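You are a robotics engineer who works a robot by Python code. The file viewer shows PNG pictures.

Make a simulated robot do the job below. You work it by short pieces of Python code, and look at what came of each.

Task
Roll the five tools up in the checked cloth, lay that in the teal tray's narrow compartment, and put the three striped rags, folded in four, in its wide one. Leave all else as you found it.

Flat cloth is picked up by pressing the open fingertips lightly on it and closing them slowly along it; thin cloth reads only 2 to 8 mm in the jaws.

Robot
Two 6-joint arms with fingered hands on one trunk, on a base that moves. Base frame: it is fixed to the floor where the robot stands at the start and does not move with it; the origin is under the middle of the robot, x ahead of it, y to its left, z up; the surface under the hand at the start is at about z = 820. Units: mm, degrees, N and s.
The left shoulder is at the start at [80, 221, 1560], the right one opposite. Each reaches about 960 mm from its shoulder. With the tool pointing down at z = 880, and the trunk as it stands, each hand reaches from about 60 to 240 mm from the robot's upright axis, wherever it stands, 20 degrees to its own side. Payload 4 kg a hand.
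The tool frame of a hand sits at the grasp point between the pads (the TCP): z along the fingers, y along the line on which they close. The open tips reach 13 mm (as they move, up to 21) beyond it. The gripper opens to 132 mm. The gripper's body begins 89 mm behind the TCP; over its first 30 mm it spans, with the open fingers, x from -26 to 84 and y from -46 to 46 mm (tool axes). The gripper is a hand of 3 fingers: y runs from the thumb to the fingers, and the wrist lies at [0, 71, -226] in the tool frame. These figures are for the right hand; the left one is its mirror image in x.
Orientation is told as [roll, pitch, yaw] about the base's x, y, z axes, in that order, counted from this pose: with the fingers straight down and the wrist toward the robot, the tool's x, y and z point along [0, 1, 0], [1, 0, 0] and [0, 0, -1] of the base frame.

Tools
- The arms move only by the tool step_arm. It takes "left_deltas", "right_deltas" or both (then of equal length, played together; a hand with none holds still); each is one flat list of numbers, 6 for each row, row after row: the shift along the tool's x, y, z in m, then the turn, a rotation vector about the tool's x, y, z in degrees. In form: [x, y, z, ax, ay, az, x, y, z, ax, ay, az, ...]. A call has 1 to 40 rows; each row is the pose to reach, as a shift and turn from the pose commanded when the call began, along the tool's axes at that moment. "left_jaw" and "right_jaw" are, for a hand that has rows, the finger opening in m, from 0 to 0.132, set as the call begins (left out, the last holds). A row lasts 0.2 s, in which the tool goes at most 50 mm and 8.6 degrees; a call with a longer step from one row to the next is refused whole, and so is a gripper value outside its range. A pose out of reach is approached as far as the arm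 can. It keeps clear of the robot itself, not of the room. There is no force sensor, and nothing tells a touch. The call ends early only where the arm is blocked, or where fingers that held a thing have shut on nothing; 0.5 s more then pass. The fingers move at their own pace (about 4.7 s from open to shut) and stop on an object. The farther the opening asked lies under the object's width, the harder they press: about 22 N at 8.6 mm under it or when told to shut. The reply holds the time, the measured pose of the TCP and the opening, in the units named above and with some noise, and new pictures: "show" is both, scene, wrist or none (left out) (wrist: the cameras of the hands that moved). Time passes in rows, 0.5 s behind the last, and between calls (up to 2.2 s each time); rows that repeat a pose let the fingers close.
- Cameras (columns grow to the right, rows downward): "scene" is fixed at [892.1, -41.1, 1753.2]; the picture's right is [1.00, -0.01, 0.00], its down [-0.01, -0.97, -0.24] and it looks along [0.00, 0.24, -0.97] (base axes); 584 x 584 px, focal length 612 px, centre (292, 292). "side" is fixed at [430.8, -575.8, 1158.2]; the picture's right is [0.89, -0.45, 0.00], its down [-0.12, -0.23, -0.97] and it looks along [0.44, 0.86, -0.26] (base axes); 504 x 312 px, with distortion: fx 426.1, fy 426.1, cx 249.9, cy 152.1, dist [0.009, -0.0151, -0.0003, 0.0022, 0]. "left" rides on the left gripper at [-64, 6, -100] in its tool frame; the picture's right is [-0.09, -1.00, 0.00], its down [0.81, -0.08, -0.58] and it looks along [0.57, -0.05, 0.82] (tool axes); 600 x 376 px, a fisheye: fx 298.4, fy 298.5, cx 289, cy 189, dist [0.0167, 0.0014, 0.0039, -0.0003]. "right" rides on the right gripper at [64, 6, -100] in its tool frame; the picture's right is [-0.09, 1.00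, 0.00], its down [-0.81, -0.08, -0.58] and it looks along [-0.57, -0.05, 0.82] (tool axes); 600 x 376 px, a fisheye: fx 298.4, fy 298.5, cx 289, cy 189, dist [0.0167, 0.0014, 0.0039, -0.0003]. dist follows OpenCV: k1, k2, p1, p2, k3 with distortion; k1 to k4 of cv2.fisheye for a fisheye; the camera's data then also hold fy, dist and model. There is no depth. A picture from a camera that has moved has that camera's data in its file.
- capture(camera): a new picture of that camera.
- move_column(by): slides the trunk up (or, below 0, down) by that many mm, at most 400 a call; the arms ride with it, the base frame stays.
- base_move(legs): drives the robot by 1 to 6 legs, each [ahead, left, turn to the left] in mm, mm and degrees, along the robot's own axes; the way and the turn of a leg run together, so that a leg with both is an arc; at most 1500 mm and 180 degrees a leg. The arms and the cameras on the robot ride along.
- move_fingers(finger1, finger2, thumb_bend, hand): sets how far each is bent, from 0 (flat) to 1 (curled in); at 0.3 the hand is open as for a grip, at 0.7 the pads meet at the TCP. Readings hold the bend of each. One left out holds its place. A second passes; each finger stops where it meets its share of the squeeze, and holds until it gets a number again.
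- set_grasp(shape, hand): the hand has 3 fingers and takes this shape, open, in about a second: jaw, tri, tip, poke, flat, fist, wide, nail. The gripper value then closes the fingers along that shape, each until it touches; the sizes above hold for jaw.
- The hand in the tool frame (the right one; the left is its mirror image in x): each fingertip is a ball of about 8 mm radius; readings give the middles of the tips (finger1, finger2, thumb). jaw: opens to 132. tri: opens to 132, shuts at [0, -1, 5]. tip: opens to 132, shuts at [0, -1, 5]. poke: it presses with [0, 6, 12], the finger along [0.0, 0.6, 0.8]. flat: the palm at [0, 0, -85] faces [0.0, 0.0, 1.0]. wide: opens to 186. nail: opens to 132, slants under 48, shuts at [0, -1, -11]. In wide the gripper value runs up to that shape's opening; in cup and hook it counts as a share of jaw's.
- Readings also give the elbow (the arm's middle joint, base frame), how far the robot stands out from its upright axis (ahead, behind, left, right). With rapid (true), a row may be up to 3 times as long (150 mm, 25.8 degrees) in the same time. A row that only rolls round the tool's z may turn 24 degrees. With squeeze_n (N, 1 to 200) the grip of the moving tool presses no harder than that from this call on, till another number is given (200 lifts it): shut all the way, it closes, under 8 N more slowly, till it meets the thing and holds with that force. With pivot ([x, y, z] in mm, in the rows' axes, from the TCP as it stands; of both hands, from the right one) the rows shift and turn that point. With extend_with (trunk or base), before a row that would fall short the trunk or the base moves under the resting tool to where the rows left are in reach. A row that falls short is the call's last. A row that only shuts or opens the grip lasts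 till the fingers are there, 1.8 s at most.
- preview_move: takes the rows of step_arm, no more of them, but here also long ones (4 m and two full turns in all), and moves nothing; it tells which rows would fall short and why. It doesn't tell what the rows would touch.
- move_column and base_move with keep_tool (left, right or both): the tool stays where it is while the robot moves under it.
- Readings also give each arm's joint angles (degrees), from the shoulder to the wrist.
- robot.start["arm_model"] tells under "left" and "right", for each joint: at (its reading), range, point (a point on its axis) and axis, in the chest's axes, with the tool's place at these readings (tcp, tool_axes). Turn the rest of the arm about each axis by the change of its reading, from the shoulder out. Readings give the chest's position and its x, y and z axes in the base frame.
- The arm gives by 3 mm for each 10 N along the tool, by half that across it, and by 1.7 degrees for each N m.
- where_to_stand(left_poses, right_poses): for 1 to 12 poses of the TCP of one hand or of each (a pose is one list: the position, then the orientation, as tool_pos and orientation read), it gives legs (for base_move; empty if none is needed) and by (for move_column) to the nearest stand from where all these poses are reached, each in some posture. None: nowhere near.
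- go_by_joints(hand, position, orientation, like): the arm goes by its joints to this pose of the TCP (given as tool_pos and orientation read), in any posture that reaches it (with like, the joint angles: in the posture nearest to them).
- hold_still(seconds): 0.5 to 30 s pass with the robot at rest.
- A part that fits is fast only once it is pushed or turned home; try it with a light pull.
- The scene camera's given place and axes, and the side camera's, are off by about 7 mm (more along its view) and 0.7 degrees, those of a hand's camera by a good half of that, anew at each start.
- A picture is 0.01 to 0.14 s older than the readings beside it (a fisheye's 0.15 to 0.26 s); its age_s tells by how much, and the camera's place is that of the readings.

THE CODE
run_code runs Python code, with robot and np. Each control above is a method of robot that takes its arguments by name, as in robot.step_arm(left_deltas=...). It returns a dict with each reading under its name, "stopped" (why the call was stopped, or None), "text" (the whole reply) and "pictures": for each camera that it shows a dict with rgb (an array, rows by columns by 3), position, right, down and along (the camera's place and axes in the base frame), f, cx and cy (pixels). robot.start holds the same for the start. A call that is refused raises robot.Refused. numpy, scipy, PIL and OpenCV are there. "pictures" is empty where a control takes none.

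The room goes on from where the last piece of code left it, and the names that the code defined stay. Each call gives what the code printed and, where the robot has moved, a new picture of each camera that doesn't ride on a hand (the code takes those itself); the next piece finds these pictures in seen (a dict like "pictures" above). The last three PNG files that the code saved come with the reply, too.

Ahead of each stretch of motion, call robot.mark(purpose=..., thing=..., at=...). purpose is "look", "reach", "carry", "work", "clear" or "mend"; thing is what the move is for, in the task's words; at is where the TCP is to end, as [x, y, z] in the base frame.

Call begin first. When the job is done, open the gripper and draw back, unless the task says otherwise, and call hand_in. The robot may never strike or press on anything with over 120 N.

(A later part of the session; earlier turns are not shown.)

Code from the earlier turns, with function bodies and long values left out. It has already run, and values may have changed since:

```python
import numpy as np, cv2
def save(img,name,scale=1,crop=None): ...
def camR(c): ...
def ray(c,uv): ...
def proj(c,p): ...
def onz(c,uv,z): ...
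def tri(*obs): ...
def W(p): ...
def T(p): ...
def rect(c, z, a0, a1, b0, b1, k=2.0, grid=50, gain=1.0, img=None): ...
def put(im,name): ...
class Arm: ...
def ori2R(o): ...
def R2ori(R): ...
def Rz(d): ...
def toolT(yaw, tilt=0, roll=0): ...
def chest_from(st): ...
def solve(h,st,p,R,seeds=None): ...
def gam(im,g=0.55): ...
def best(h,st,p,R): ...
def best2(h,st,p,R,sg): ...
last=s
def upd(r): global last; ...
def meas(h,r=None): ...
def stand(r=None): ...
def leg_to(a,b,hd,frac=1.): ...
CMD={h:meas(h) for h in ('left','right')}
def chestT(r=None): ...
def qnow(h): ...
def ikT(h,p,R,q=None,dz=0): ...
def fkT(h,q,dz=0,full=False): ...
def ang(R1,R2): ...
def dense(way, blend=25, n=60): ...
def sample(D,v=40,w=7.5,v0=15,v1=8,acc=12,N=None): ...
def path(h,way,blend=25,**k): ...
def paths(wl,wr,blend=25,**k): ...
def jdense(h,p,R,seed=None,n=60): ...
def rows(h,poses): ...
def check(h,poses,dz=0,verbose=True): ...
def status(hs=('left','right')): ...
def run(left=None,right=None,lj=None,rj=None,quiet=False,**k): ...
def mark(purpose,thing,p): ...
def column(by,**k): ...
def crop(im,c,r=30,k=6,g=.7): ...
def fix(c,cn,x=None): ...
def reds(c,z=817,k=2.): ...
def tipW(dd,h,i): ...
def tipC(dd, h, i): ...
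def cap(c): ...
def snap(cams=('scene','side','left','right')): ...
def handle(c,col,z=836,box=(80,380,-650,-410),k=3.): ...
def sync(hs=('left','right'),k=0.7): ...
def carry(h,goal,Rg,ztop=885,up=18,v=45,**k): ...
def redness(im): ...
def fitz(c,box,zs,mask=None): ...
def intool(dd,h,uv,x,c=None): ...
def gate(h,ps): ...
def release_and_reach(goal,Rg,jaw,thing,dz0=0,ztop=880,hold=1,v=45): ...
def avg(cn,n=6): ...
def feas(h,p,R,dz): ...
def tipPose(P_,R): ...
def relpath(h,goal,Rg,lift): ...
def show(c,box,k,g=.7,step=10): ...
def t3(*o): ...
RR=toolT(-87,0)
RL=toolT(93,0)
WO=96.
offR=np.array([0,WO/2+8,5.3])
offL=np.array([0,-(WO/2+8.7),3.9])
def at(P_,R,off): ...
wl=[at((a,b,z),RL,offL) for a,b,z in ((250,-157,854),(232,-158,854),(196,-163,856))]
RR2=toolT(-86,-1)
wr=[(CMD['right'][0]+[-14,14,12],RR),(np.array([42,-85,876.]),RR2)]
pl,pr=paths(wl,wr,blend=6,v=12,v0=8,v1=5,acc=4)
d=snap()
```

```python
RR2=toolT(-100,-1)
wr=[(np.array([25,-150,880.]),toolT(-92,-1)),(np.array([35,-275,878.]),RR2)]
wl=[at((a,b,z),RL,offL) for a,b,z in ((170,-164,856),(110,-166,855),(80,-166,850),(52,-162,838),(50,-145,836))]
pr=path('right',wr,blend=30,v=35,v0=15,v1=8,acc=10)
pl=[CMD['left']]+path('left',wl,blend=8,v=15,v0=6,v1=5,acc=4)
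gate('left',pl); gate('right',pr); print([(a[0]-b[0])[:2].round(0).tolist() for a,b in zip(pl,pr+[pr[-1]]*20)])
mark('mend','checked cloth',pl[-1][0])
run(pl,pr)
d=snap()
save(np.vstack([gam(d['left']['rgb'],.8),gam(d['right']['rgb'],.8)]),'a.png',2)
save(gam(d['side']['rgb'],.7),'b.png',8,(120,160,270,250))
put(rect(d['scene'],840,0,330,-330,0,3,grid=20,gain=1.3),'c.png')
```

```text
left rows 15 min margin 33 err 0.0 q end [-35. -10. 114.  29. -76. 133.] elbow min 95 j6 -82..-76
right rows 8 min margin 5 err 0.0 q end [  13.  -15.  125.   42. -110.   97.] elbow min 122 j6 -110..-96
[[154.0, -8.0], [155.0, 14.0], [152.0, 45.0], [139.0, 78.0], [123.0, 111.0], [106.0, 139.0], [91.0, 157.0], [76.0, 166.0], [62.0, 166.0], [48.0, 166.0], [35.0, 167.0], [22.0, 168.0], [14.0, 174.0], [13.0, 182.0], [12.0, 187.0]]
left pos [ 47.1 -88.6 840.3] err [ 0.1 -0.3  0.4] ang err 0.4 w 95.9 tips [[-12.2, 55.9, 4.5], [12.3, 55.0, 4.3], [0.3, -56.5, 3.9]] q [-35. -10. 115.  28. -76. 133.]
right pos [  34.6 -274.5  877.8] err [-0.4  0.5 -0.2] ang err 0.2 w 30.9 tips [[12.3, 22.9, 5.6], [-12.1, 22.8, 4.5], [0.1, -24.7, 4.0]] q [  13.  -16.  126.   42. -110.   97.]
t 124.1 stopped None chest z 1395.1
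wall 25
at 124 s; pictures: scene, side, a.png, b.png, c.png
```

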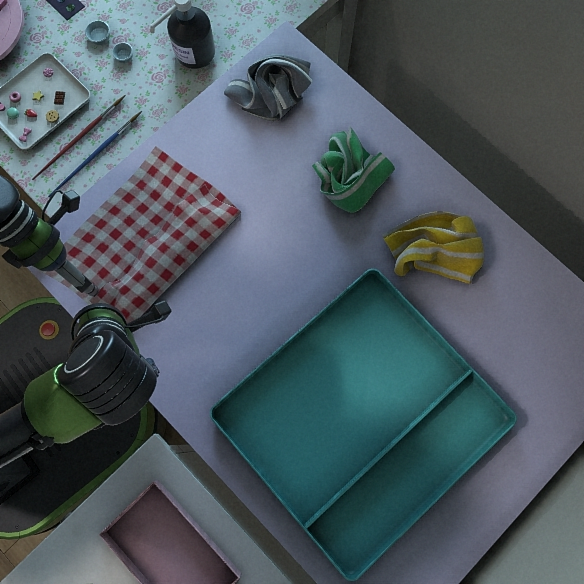

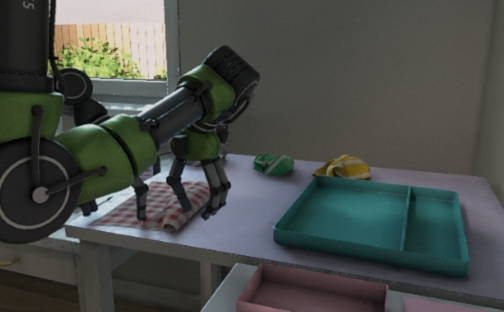

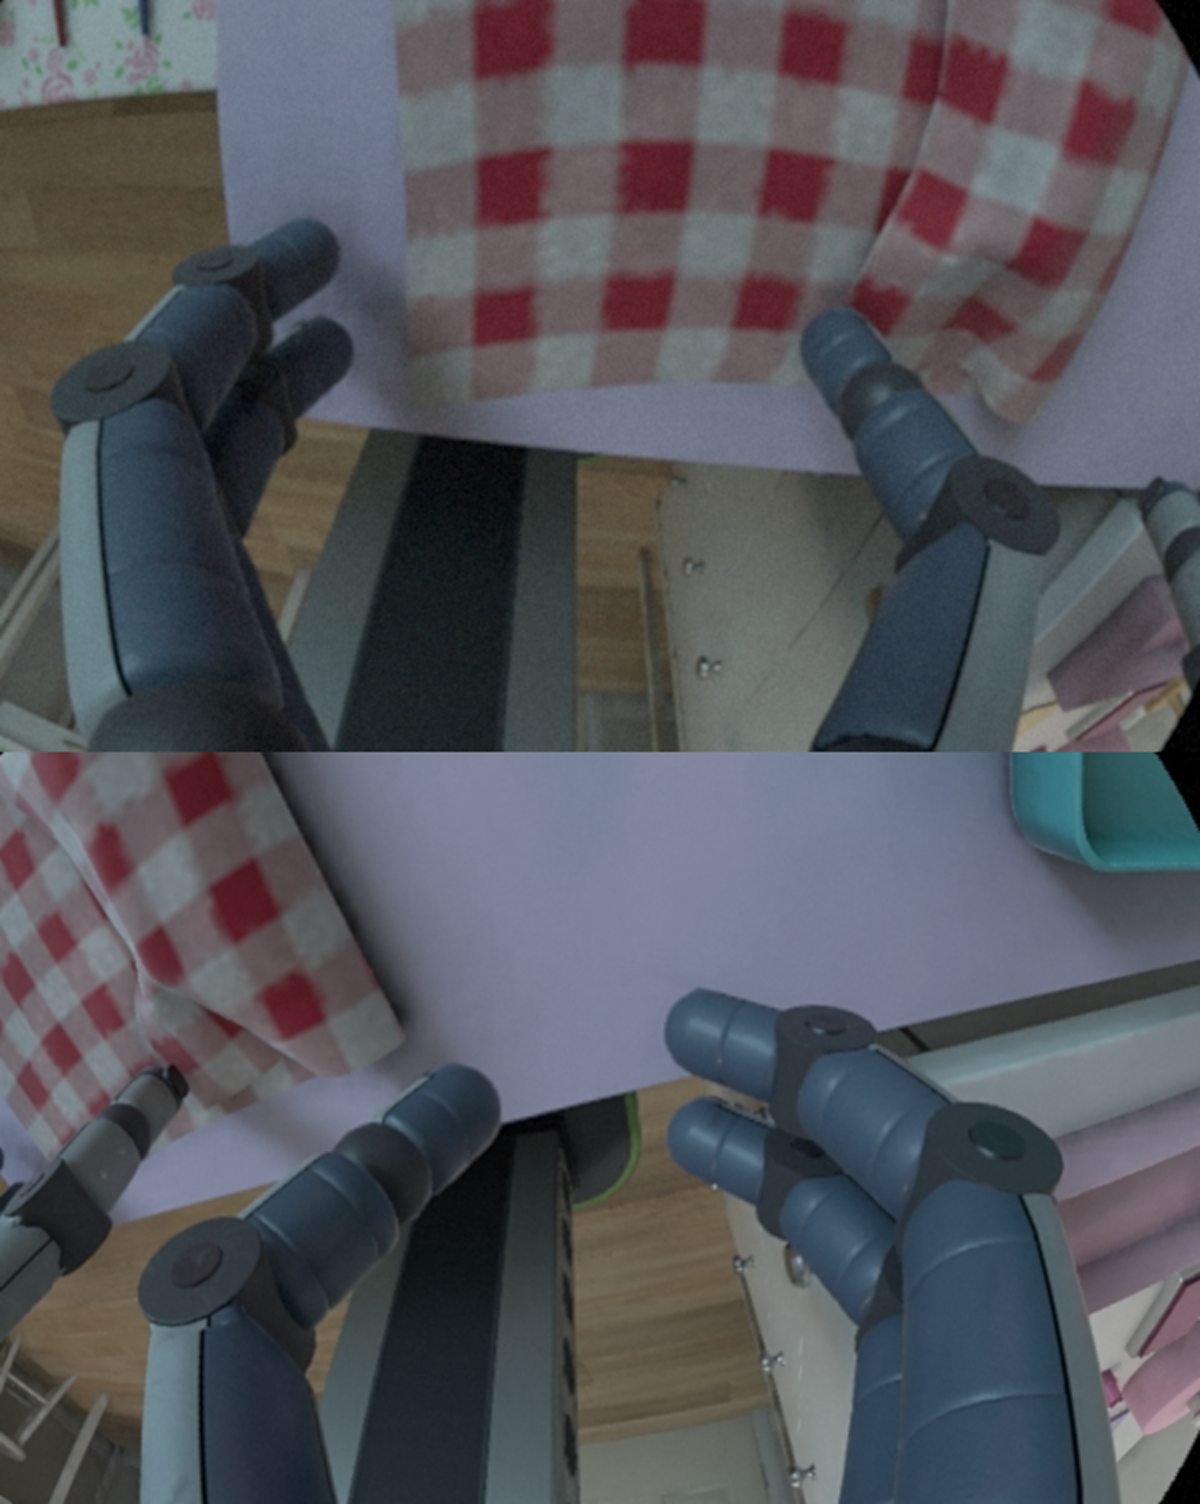

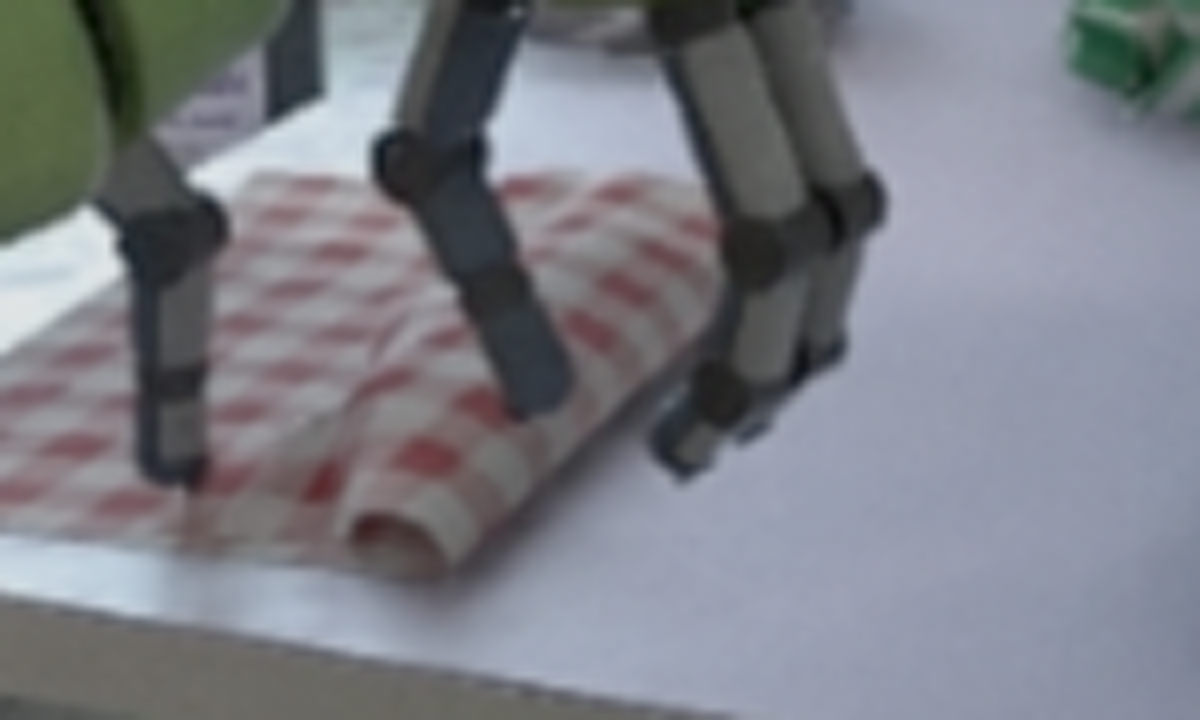

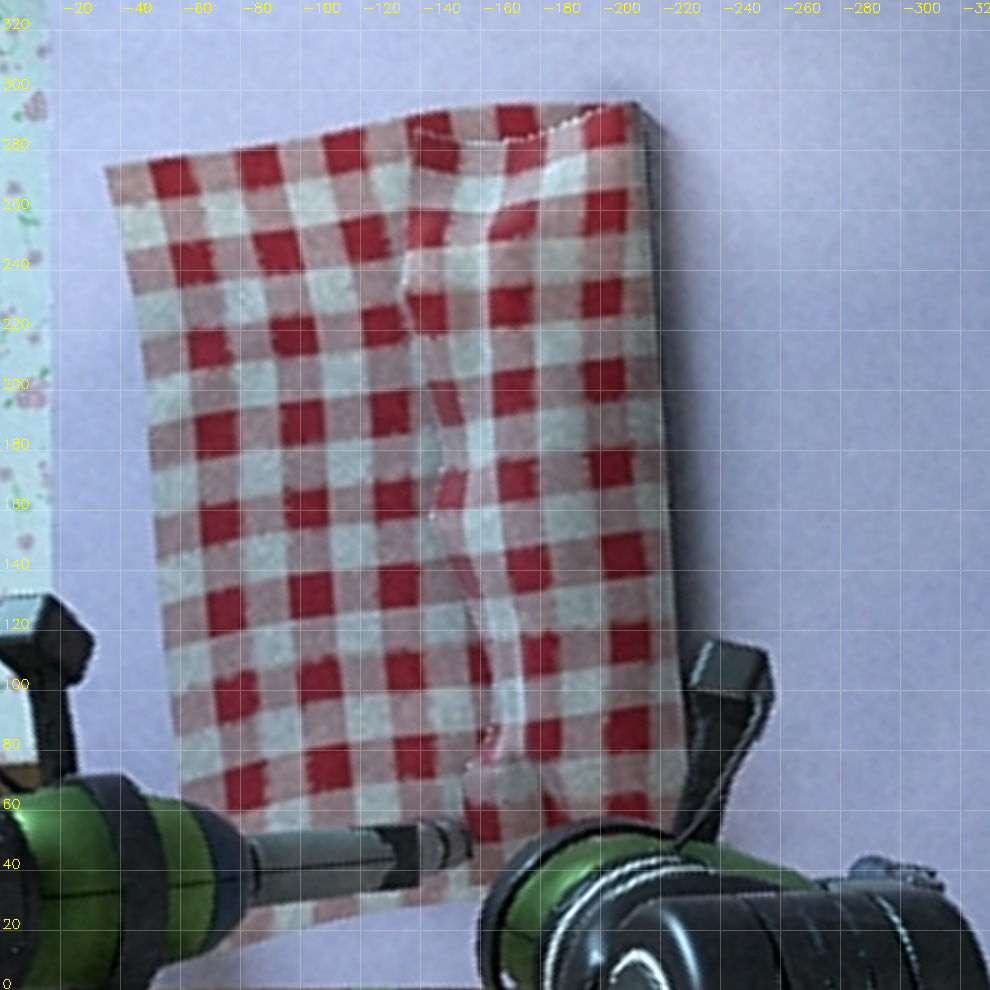

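```python
S1=avg('scene',3); im=rect(S1,821,0,330,-330,0,3,grid=0)
def edge_left(im,a,k=3,a1=330):
    row=im[int((a1-a)*k)-9:int((a1-a)*k)+9].astype(float).mean(0); bl=row[:,2]-row[:,0]
    xs=np.nonzero((bl<14)&(np.arange(len(bl))>14*k))[0]; return -xs[0]/k
print([(a,round(edge_left(im,a),1)) for a in (75,90,105,120,200,215,230,245,260)])
put(rect(S1,821,0,330,-330,0,3,grid=20,gain=1.3),'c.png')
```

```text
[(75, np.float64(-63.7)), (90, np.float64(-48.3)), (105, np.float64(-14.3)), (120, np.float64(-14.3)), (200, np.float64(-53.3)), (215, np.float64(-38.7)), (230, np.float64(-50.0)), (245, np.float64(-32.7)), (260, np.float64(-42.3))]
at 124 s; pictures: c.png
```

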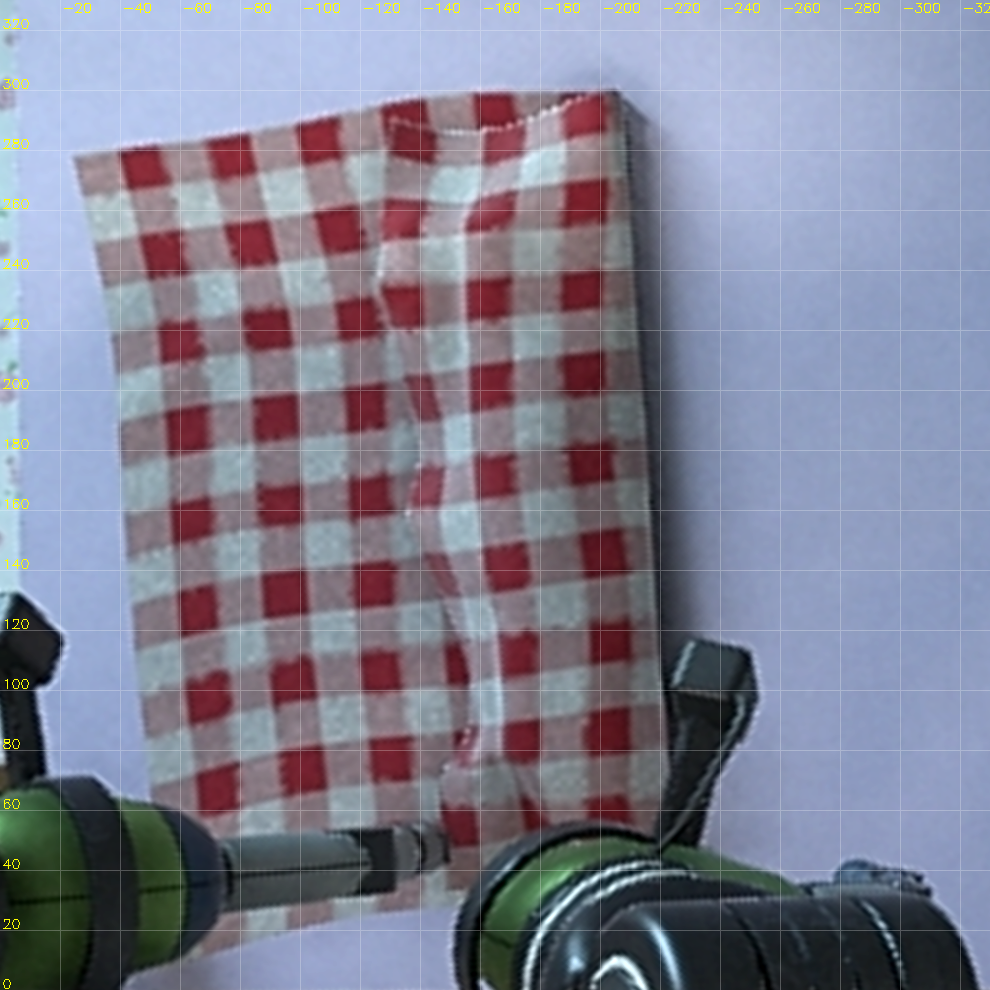

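```python
RL=toolT(97,-1); RR=toolT(-85,-1.5)
gL=np.array([228,-62.5,846.]); gR=np.array([76,-75.7,846.])
pl=path('left',[(CMD['left'][0]+[3,10,28],CMD['left'][1]),(gL+[-10,0,24],RL),(gL,RL)],blend=18,v=24,v0=10,v1=5,acc=6)
pr=[CMD['right']]*4+path('right',[(np.array([50,-200,884.]),toolT(-93,-1)),(gR+[0,-6,30],RR),(gR,RR)],blend=22,v=28,v0=10,v1=5,acc=6)
gate('left',pl); gate('right',pr); print([(a[0]-b[0])[:2].round(0).tolist() for a,b in zip(pl+[pl[-1]]*20,pr)])
mark('reach','checked cloth',gR)
run(pl,pr,lj=24,rj=24)
d=snap()
put(np.hstack([rect(d['left'],821,150,300,-120,0,5,grid=10,gain=1.6),rect(d['right'],821,0,150,-120,0,5,grid=10,gain=1.6)]),'b.png')
for h in ('left','right'):
    p,R=meas(h); print([p+R@np.array(t) for t in last[h+'_fingertips']])
```

```text
left rows 12 min margin 30 err 0.0 q end [-18.  11.  91.  34. -82. 121.] elbow min 91 j6 -85..-78
right rows 16 min margin 5 err 0.0 q end [-25.  -6. 111.  37. -93. 112.] elbow min 111 j6 -110..-93
[[13.0, 190.0], [16.0, 194.0], [33.0, 198.0], [57.0, 201.0], [78.0, 195.0], [99.0, 183.0], [118.0, 167.0], [137.0, 145.0], [153.0, 122.0], [162.0, 97.0], [161.0, 71.0], [158.0, 46.0], [154.0, 26.0], [152.0, 16.0], [152.0, 14.0], [152.0, 13.0]]
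left pos [227.7 -62.3 846.4] err [-0.3  0.2  0.4] ang err 0.3 w 23.8 tips [[-12.3, 20.5, 4.9], [12.1, 18.9, 5.4], [0.1, -21.5, 3.7]] q [-18.  11.  92.  33. -82. 122.]
right pos [ 75.8 -75.3 845.3] err [-0.2  0.4 -0.7] ang err 0.2 w 24.1 tips [[11.4, 19.8, 5.8], [-11.7, 20.0, 4.1], [-0.6, -20.7, 3.3]] q [-26.  -7. 112.  36. -92. 112.]
t 127.7 stopped None chest z 1395.1
wall 4
[array([237.5, -40.4, 841.9]), array([213.5, -44.9, 841.3]), array([230.2, -83.6, 842.3])]
[array([ 88.9, -94.2, 840.1]), array([ 65.9, -96.4, 841.8]), array([ 73.4, -54.8, 841.4])]
at 128 s; pictures: scene, side, b.png
```

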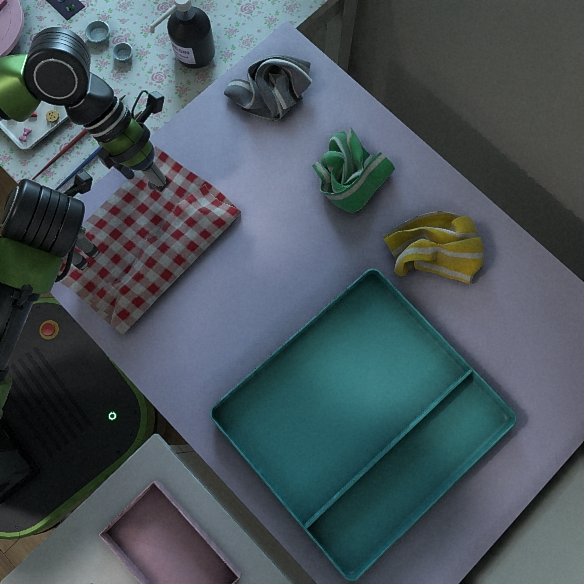

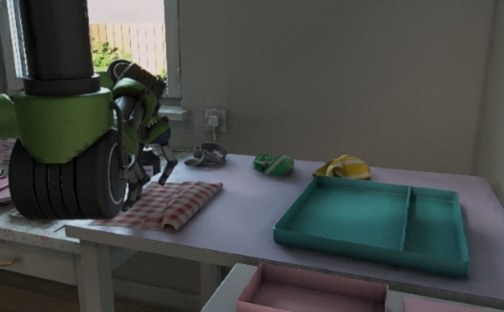

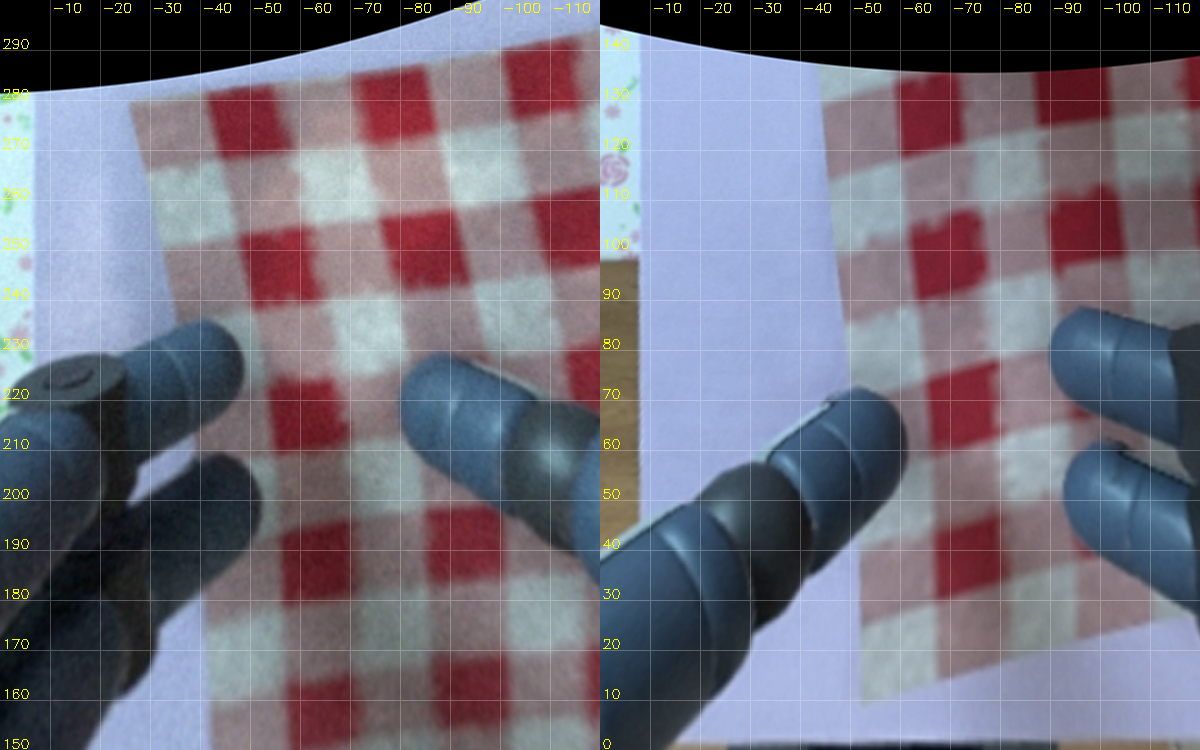

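```python
gL=np.array([228,-64.8,833.4]); gR=np.array([76,-77.3,834.0])
mark('reach','checked cloth',gR)
pl,pr=paths([(gL,RL)],[(gR,RR)],v=6,v0=6,v1=2,acc=2)
run(pl,pr)
ts=[.15,.3,.45,.6,.75,.9,1,1]
mark('work','checked cloth',gR+[0,-7,0])
run([(gL+np.array([.8,-7,0.2])*t,RL) for t in ts],[(gR+np.array([.6,-7,0.2])*t,RR) for t in ts],lj=0,rj=0,squeeze_n=6)
d=snap(('right','left')); save(np.vstack([gam(d['left']['rgb'],.8),gam(d['right']['rgb'],.8)]),'b.png',2)
```

```text
left pos [228.2 -64.9 835.5] err [ 0.2 -0.1  2.1] ang err 0.3 w 23.7 tips [[-12.3, 20.5, 4.9], [12.1, 18.9, 5.4], [0.1, -21.5, 3.7]] q [-19.  11.  90.  33. -80. 121.]
right pos [ 76.1 -76.4 835.1] err [0.1 0.9 1.1] ang err 0.3 w 24.2 tips [[11.4, 19.8, 5.8], [-11.7, 20.0, 4.1], [-0.6, -20.7, 3.3]] q [-26.  -7. 111.  37. -91. 110.]
t 128.7 stopped None chest z 1395.3
wall 4
left pos [228.2 -71.6 835.6] err [-0.6  0.2  2. ] ang err 0.3 w 0.0 tips [[-12.5, 1.9, 5.5], [12.1, 2.2, 6.6], [0.1, -4.2, 4.4]] q [-19.  11.  90.  33. -80. 122.]
right pos [ 77.1 -82.8 836. ] err [0.5 1.5 1.8] ang err 0.4 w 0.0 tips [[12.0, 3.1, 6.0], [-12.2, 5.1, 6.0], [0.9, -8.0, 4.9]] q [-24.  -7. 111.  37. -92. 110.]
t 130.9 stopped None chest z 1395.2
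wall 18
at 131 s; pictures: scene, side, b.png
```

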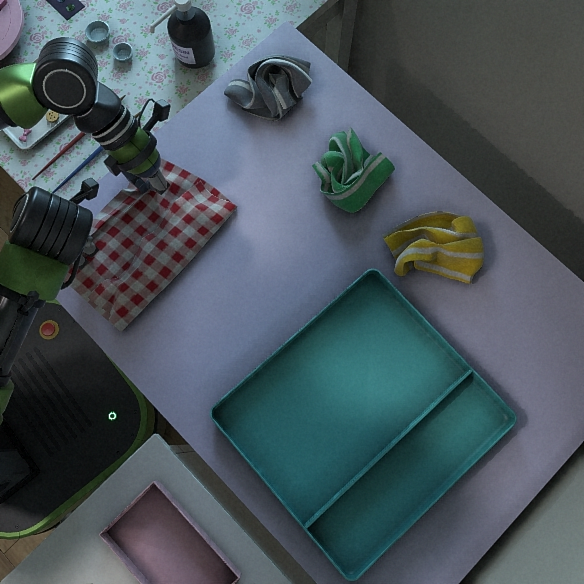

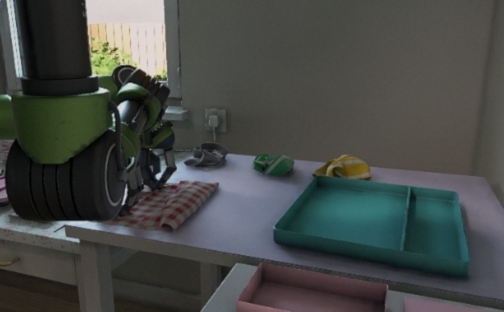

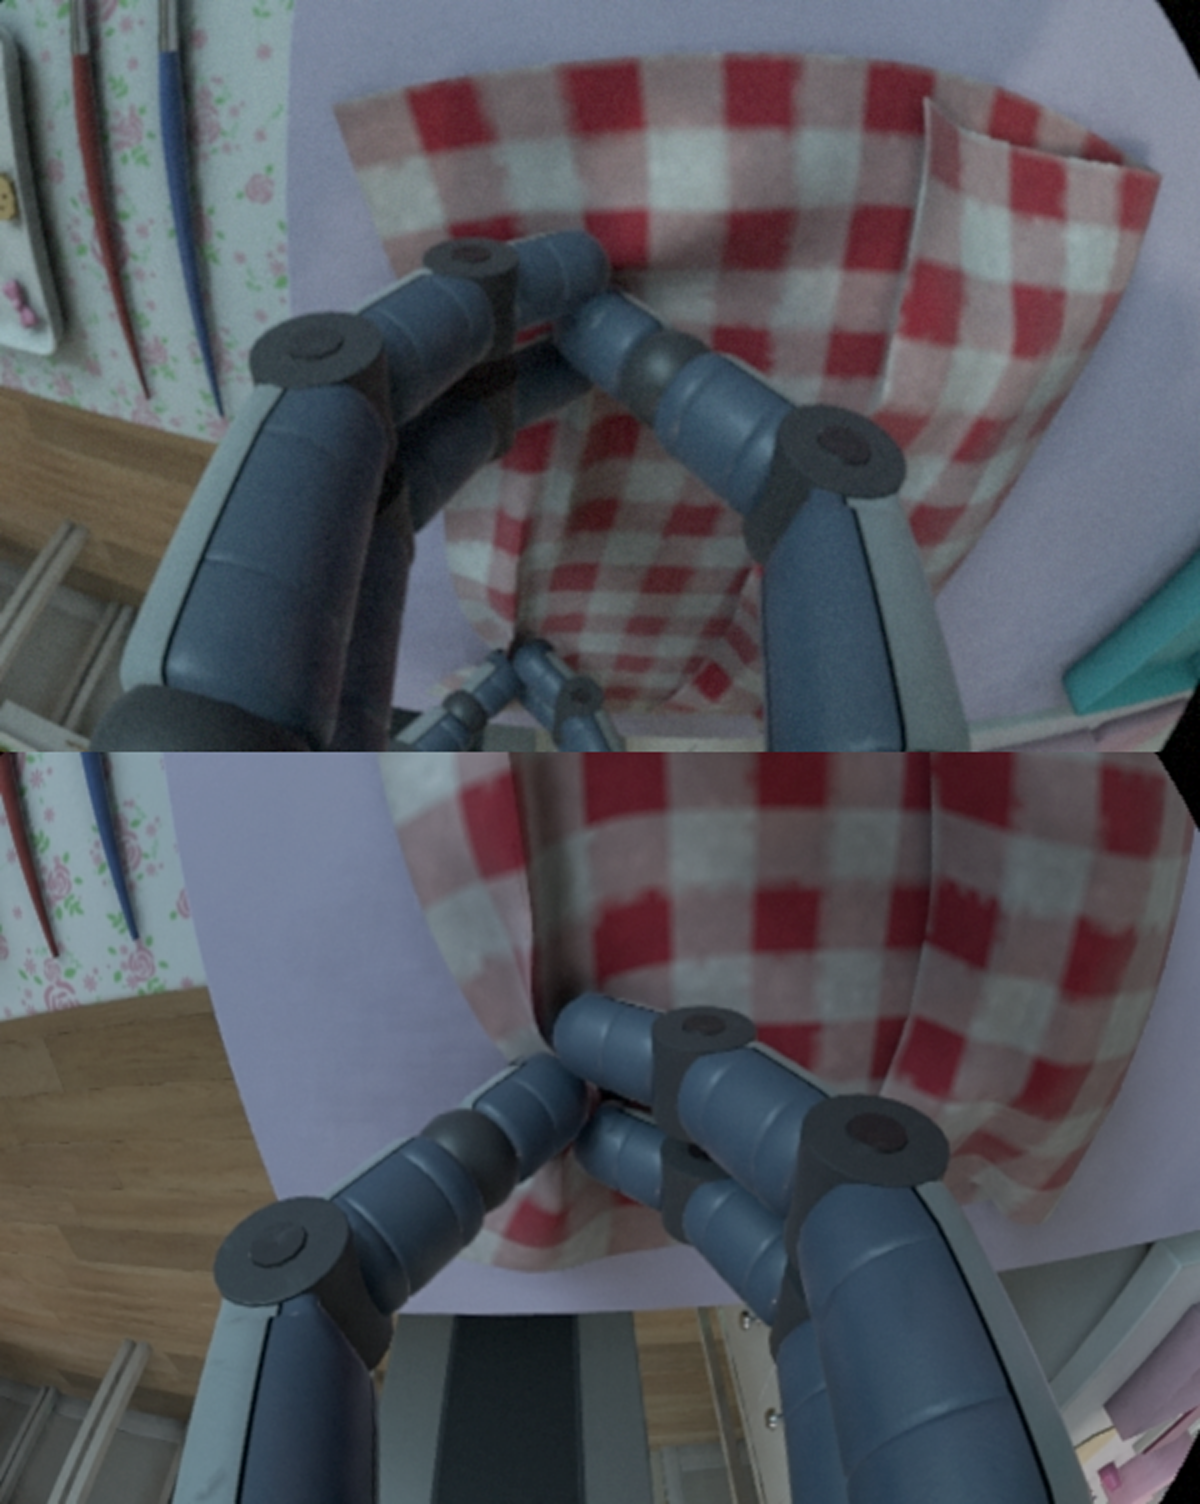

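```python
RL=toolT(97,1.0)
p=CMD['left'][0]
g=np.array([228,-61,845.])
mark('mend','checked cloth',g)
run(left=[(p+[0,1,7],CMD['left'][1]),(p+[0,4,11],toolT(97,0)),(g+[0,-3,0],RL),(g,RL),(g,RL)],lj=28)
d=snap(('left',))
put(rect(d['left'],821,130,300,-130,0,5,grid=10,gain=1.6),'b.png')
p,R=meas('left'); print([p+R@np.array(t) for t in last['left_fingertips']])
```

```text
left pos [227.7 -61.2 845.5] err [-0.3 -0.2  0.5] ang err 0.3 w 27.8 tips [[-11.9, 21.7, 5.1], [11.9, 22.1, 5.1], [-0.7, -22.1, 4.7]] q [-17.  10.  93.  35. -81. 121.]
t 132.2 stopped None chest z 1395.1
wall 9
[array([236.8, -38.2, 840.1]), array([213.1, -40.9, 840. ]), array([231.2, -83.1, 841.1])]
at 132 s; pictures: scene, side, b.png
```

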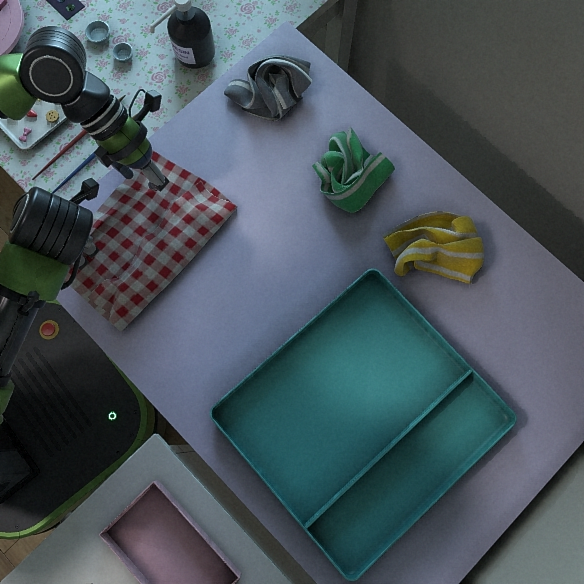

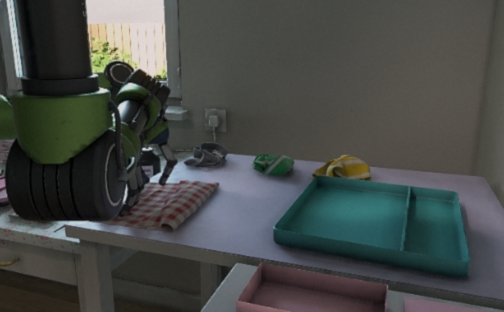

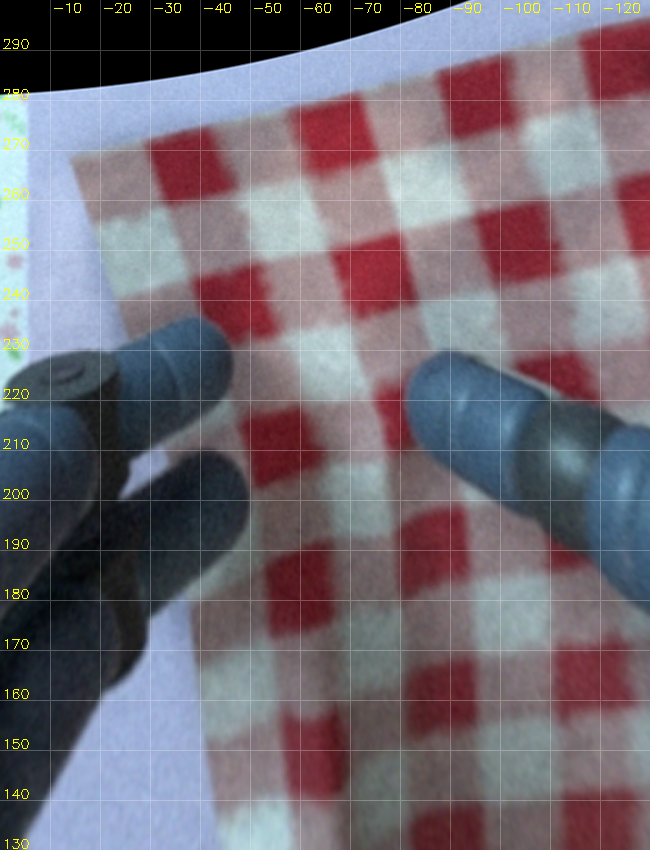

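```python
RL=toolT(104,1.0); gL=np.array([227.7,-58.6,833.5])
mark('mend','checked cloth',gL)
pl=path('left',[(gL+[0,0,6],RL),(gL,RL)],blend=3,v=6,w=4,v0=6,v1=2,acc=2); run(left=pl)
ts=[.15,.3,.45,.6,.75,.9,1,1,1]
run(left=[(gL+np.array([2.2,-9,0.2])*t,RL) for t in ts],lj=0,squeeze_n=6)
d=snap(('right','left')); save(np.vstack([gam(d['left']['rgb'],.8),gam(d['right']['rgb'],.8)]),'b.png',2)
```

```text
left pos [227.7 -58.4 835.2] err [0.  0.2 1.7] ang err 0.1 w 27.9 tips [[-11.9, 20.9, 4.1], [11.9, 22.1, 5.1], [-0.7, -22.1, 4.7]] q [-18.   9.  93.  33. -76. 126.]
t 133.2 stopped None chest z 1395.2
wall 8
left pos [229.6 -68.1 836. ] err [-0.3 -0.5  2.3] ang err 0.0 w 0.0 tips [[-11.8, 6.0, 6.6], [11.6, 6.2, 5.8], [0.0, -5.5, 5.3]] q [-19.  10.  92.  32. -76. 127.]
t 135.5 stopped None chest z 1395.2
wall 18
at 136 s; pictures: scene, side, b.png
```

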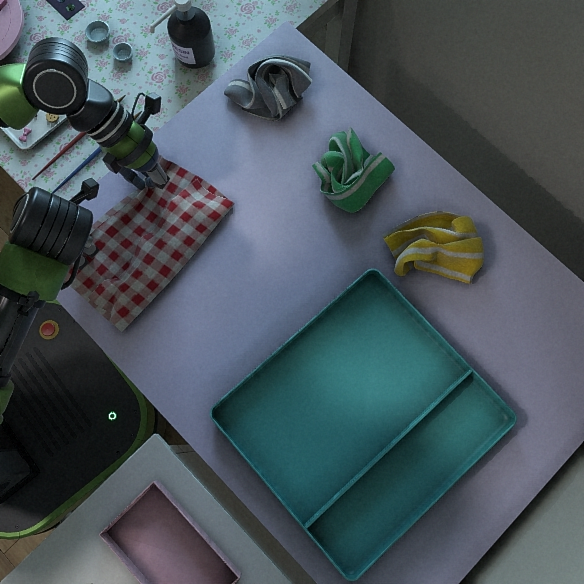

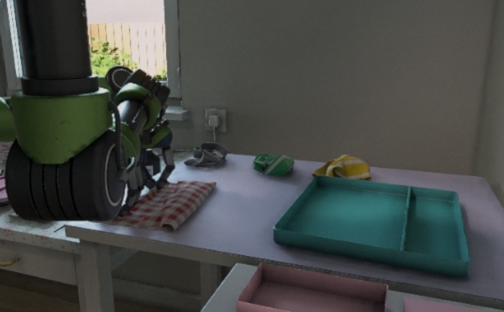

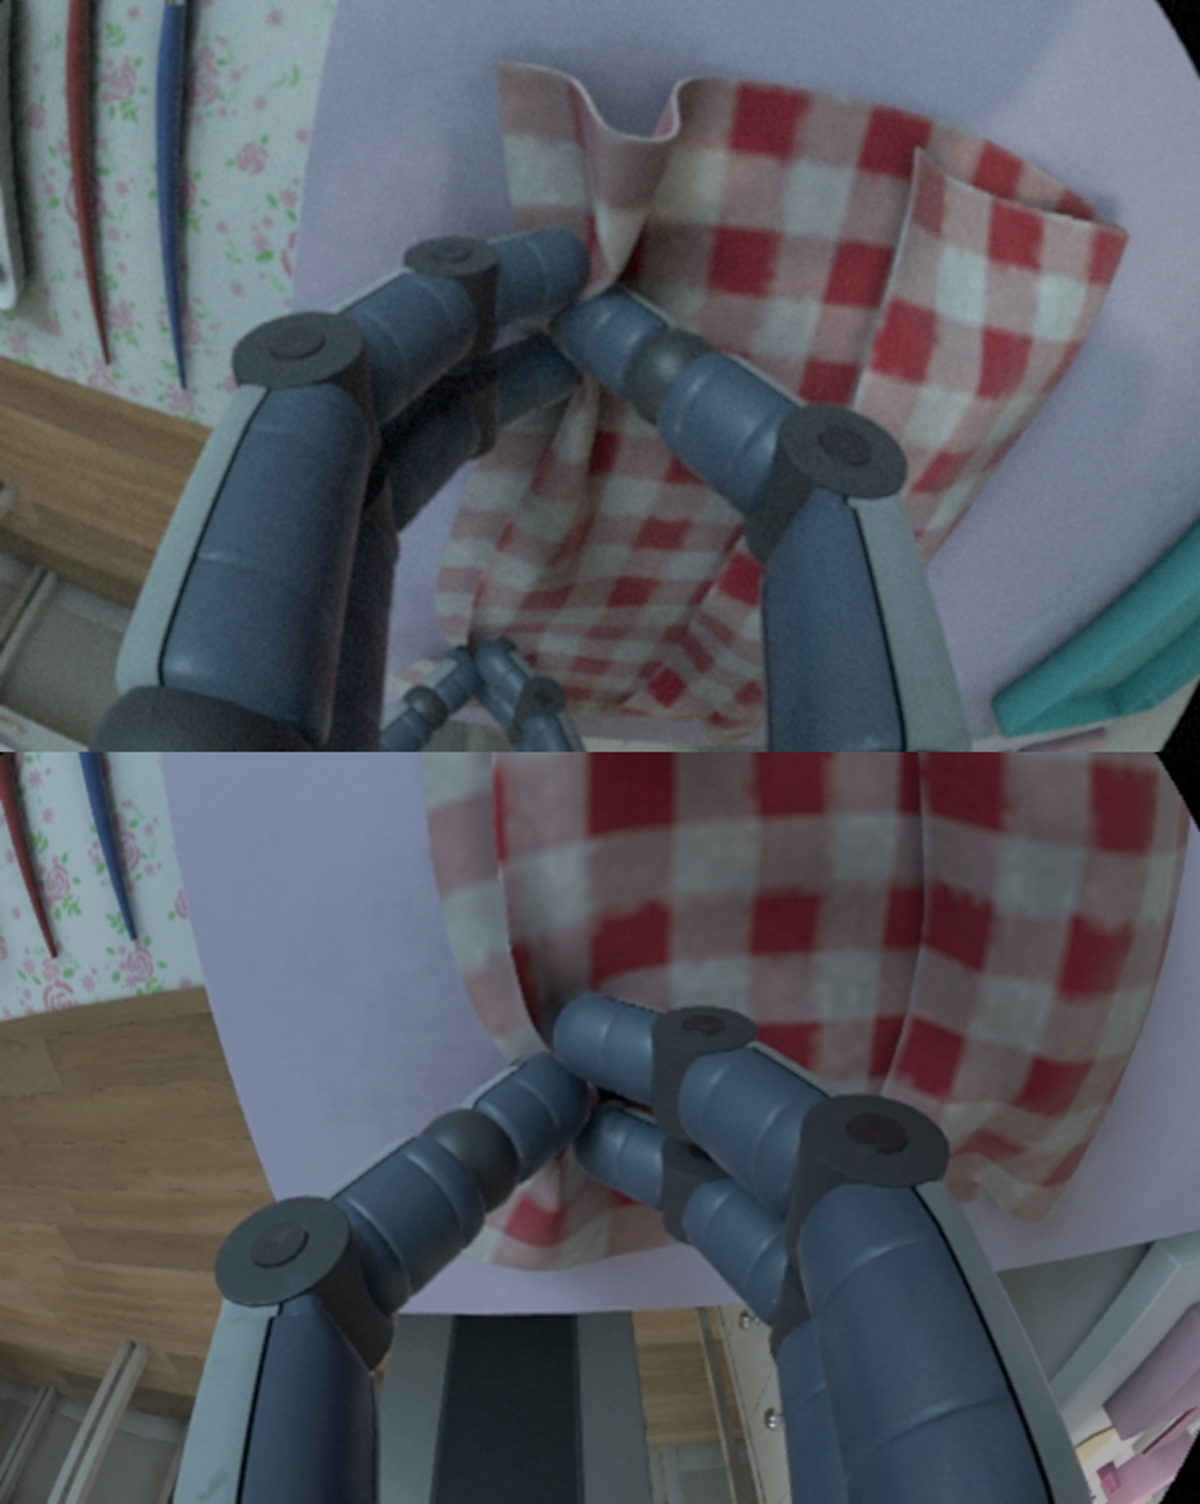

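```python
S1=avg('scene',4); S2=avg('side',4)
put(rect(S1,842,0,330,-330,0,3,grid=20,gain=1.3),'a.png'); put(show(S2,(120,170,235,240),11),'b.png')
```

```text
at 136 s; pictures: a.png, b.png
```

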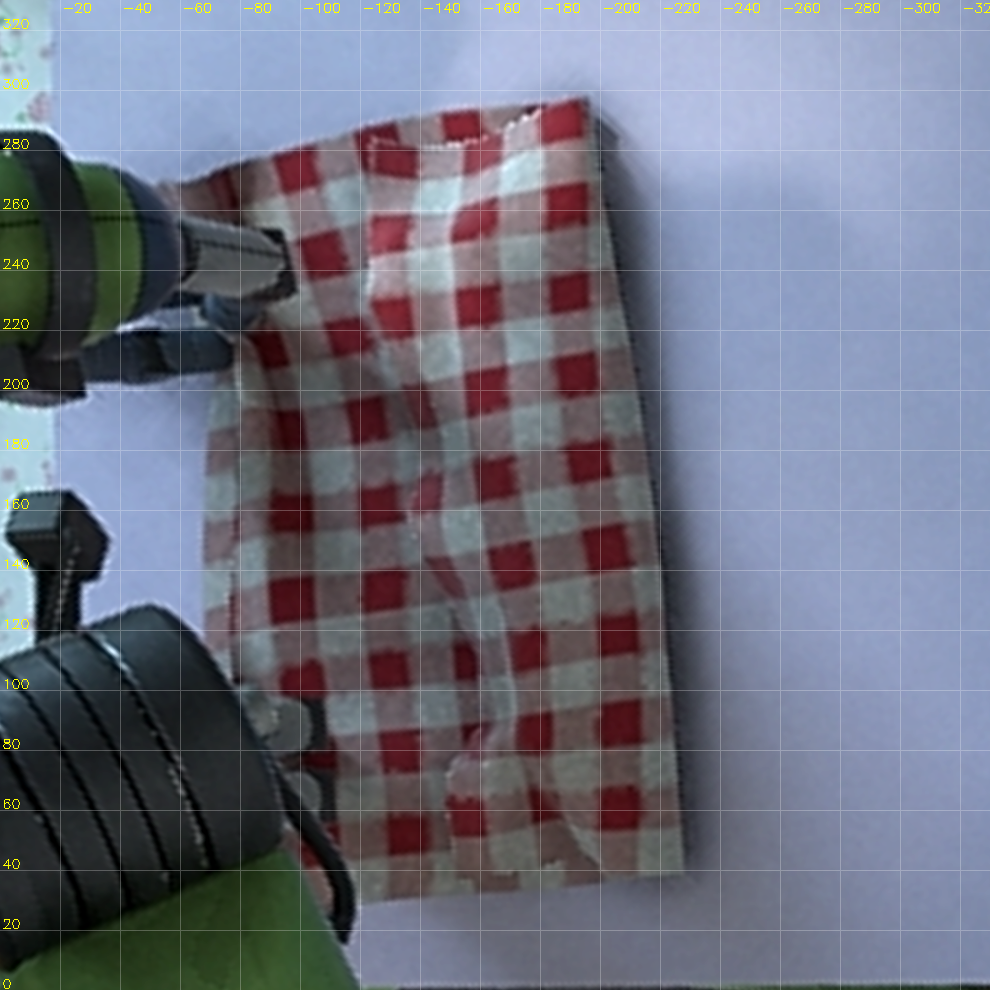

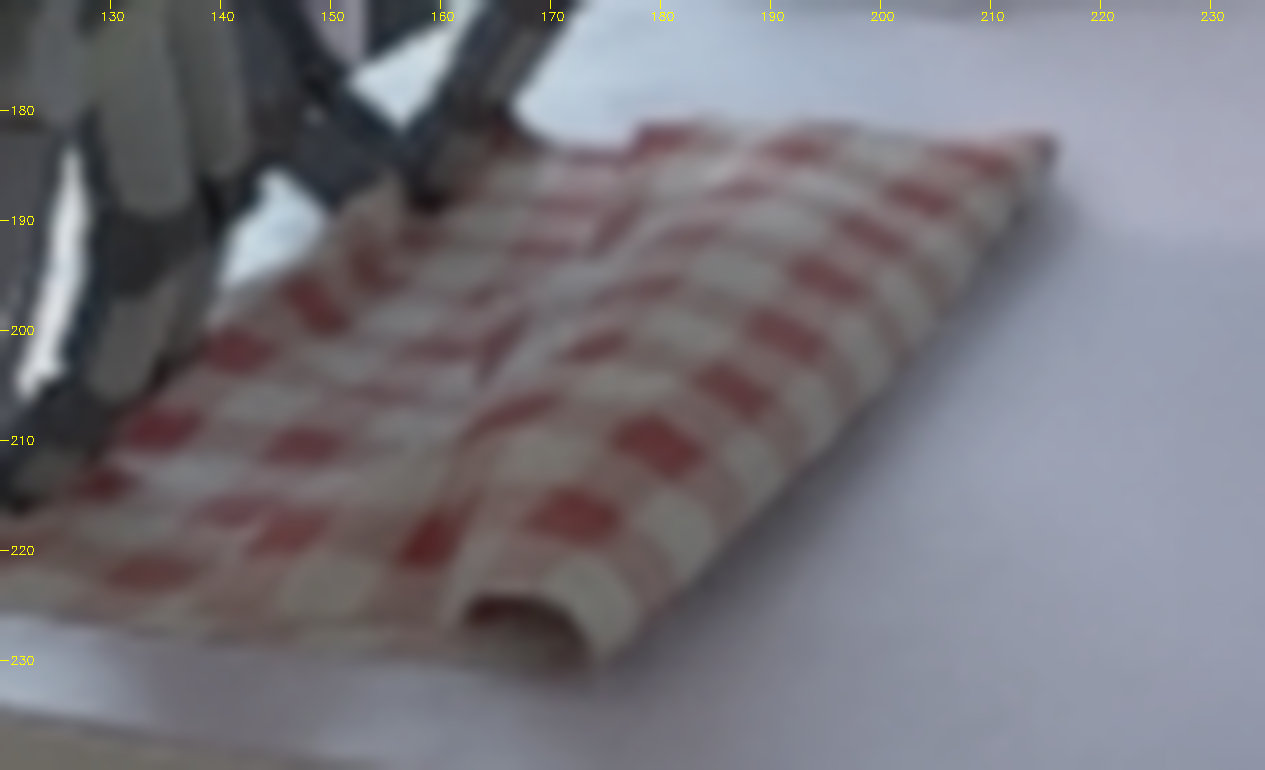

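```python
def arc(a0,bC,x0,Lf,yaw0,yaw1,sg,leans):
    pts=[(-0.93*Lf,30),(-0.76*Lf,0.58*Lf),(-0.45*Lf,0.85*Lf),(0,0.95*Lf),(0.52*(Lf-25),25+0.79*(Lf-25)),(0.85*(Lf-25),25+0.45*(Lf-25)),(Lf-25+2,34)]
    out=[]
    for i,((x,z),l) in enumerate(zip(pts,leans)):
        t=(i+1)/len(pts)
        out.append(tipPose((a0+0.11*(x-x0),bC-x,823+z),toolT(yaw0+(yaw1-yaw0)*t,sg*l)))
    return out
leans=(0,3,6,10,15,20,24)
wl=arc(229.5,-152,-84,86,104,100,-1,leans); wr=arc(77,-170,-87,92,-85,-98,1,leans)
pl,pr=paths(wl,wr,blend=10,v=20,w=5,v0=8,v1=5,acc=5)
print(np.array([np.r_[a[0],b[0]] for a,b in zip(pl,pr)]))
check('left',pl); check('right',pr)
```

```text
[[ 229.9  -68.8  840.3   76.8  -84.3  841.4]
 [ 229.9  -70.9  851.1   77.1  -84.9  853.6]
 [ 230.5  -77.2  864.9   78.   -91.9  868.9]
 [ 231.8  -88.9  879.2   79.3 -104.1  884.3]
 [ 233.4 -102.7  891.5   80.9 -118.9  897.3]
 [ 235.1 -118.1  901.6   82.7 -135.6  907.4]
 [ 237.1 -136.1  905.9   84.8 -154.7  911.8]
 [ 239.1 -154.3  908.4   86.9 -174.2  913.9]
 [ 241.1 -172.4  904.4   88.9 -193.3  909.2]
 [ 242.9 -189.   896.7   90.8 -210.8  900.8]
 [ 244.3 -201.4  884.2   92.2 -224.3  887.1]
 [ 245.2 -209.6  873.5   93.1 -233.2  875. ]
 [ 245.7 -214.4  865.7   93.6 -238.3  866.2]
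 [ 246.  -217.   861.6   93.9 -241.   861.6]]
left rows 14 min margin 29 err 0.0 q end [-38.  41.  48.  10. -76. 142.] elbow min 48 j6 -86..-76
right rows 14 min margin 6 err 0.0 q end [  19.   -7.  106.   66. -109.   92.] elbow min 106 j6 -109..-93
at 136 s; pictures: none, as the robot has not moved
```

```python
mark('work','checked cloth',pr[-1][0])
run(pl,pr,squeeze_n=14)
d=snap()
save(np.vstack([gam(d['left']['rgb'],.8),gam(d['right']['rgb'],.8)]),'a.png',2)
put(show(d['side'],(130,160,260,245),9),'b.png')
put(rect(d['scene'],842,0,330,-330,0,3,grid=20,gain=1.3),'c.png')
```

```text
left pos [ 245.5 -217.4  861.5] err [-0.6 -0.4 -0.1] ang err 0.2 w 0.0 tips [[-11.8, 6.0, 6.6], [11.6, 6.2, 5.8], [-0.1, -3.5, 4.5]] q [-39.  40.  50.   9. -77. 143.]
right pos [  93.6 -241.7  861. ] err [-0.3 -0.7 -0.6] ang err 0.3 w 0.0 tips [[11.0, 4.6, 6.8], [-12.2, 5.1, 6.0], [-0.5, -5.9, 3.6]] q [  19.   -8.  108.   66. -109.   92.]
t 138.9 stopped None chest z 1395.1
wall 45
at 139 s; pictures: scene, side, a.png, b.png, c.png
```

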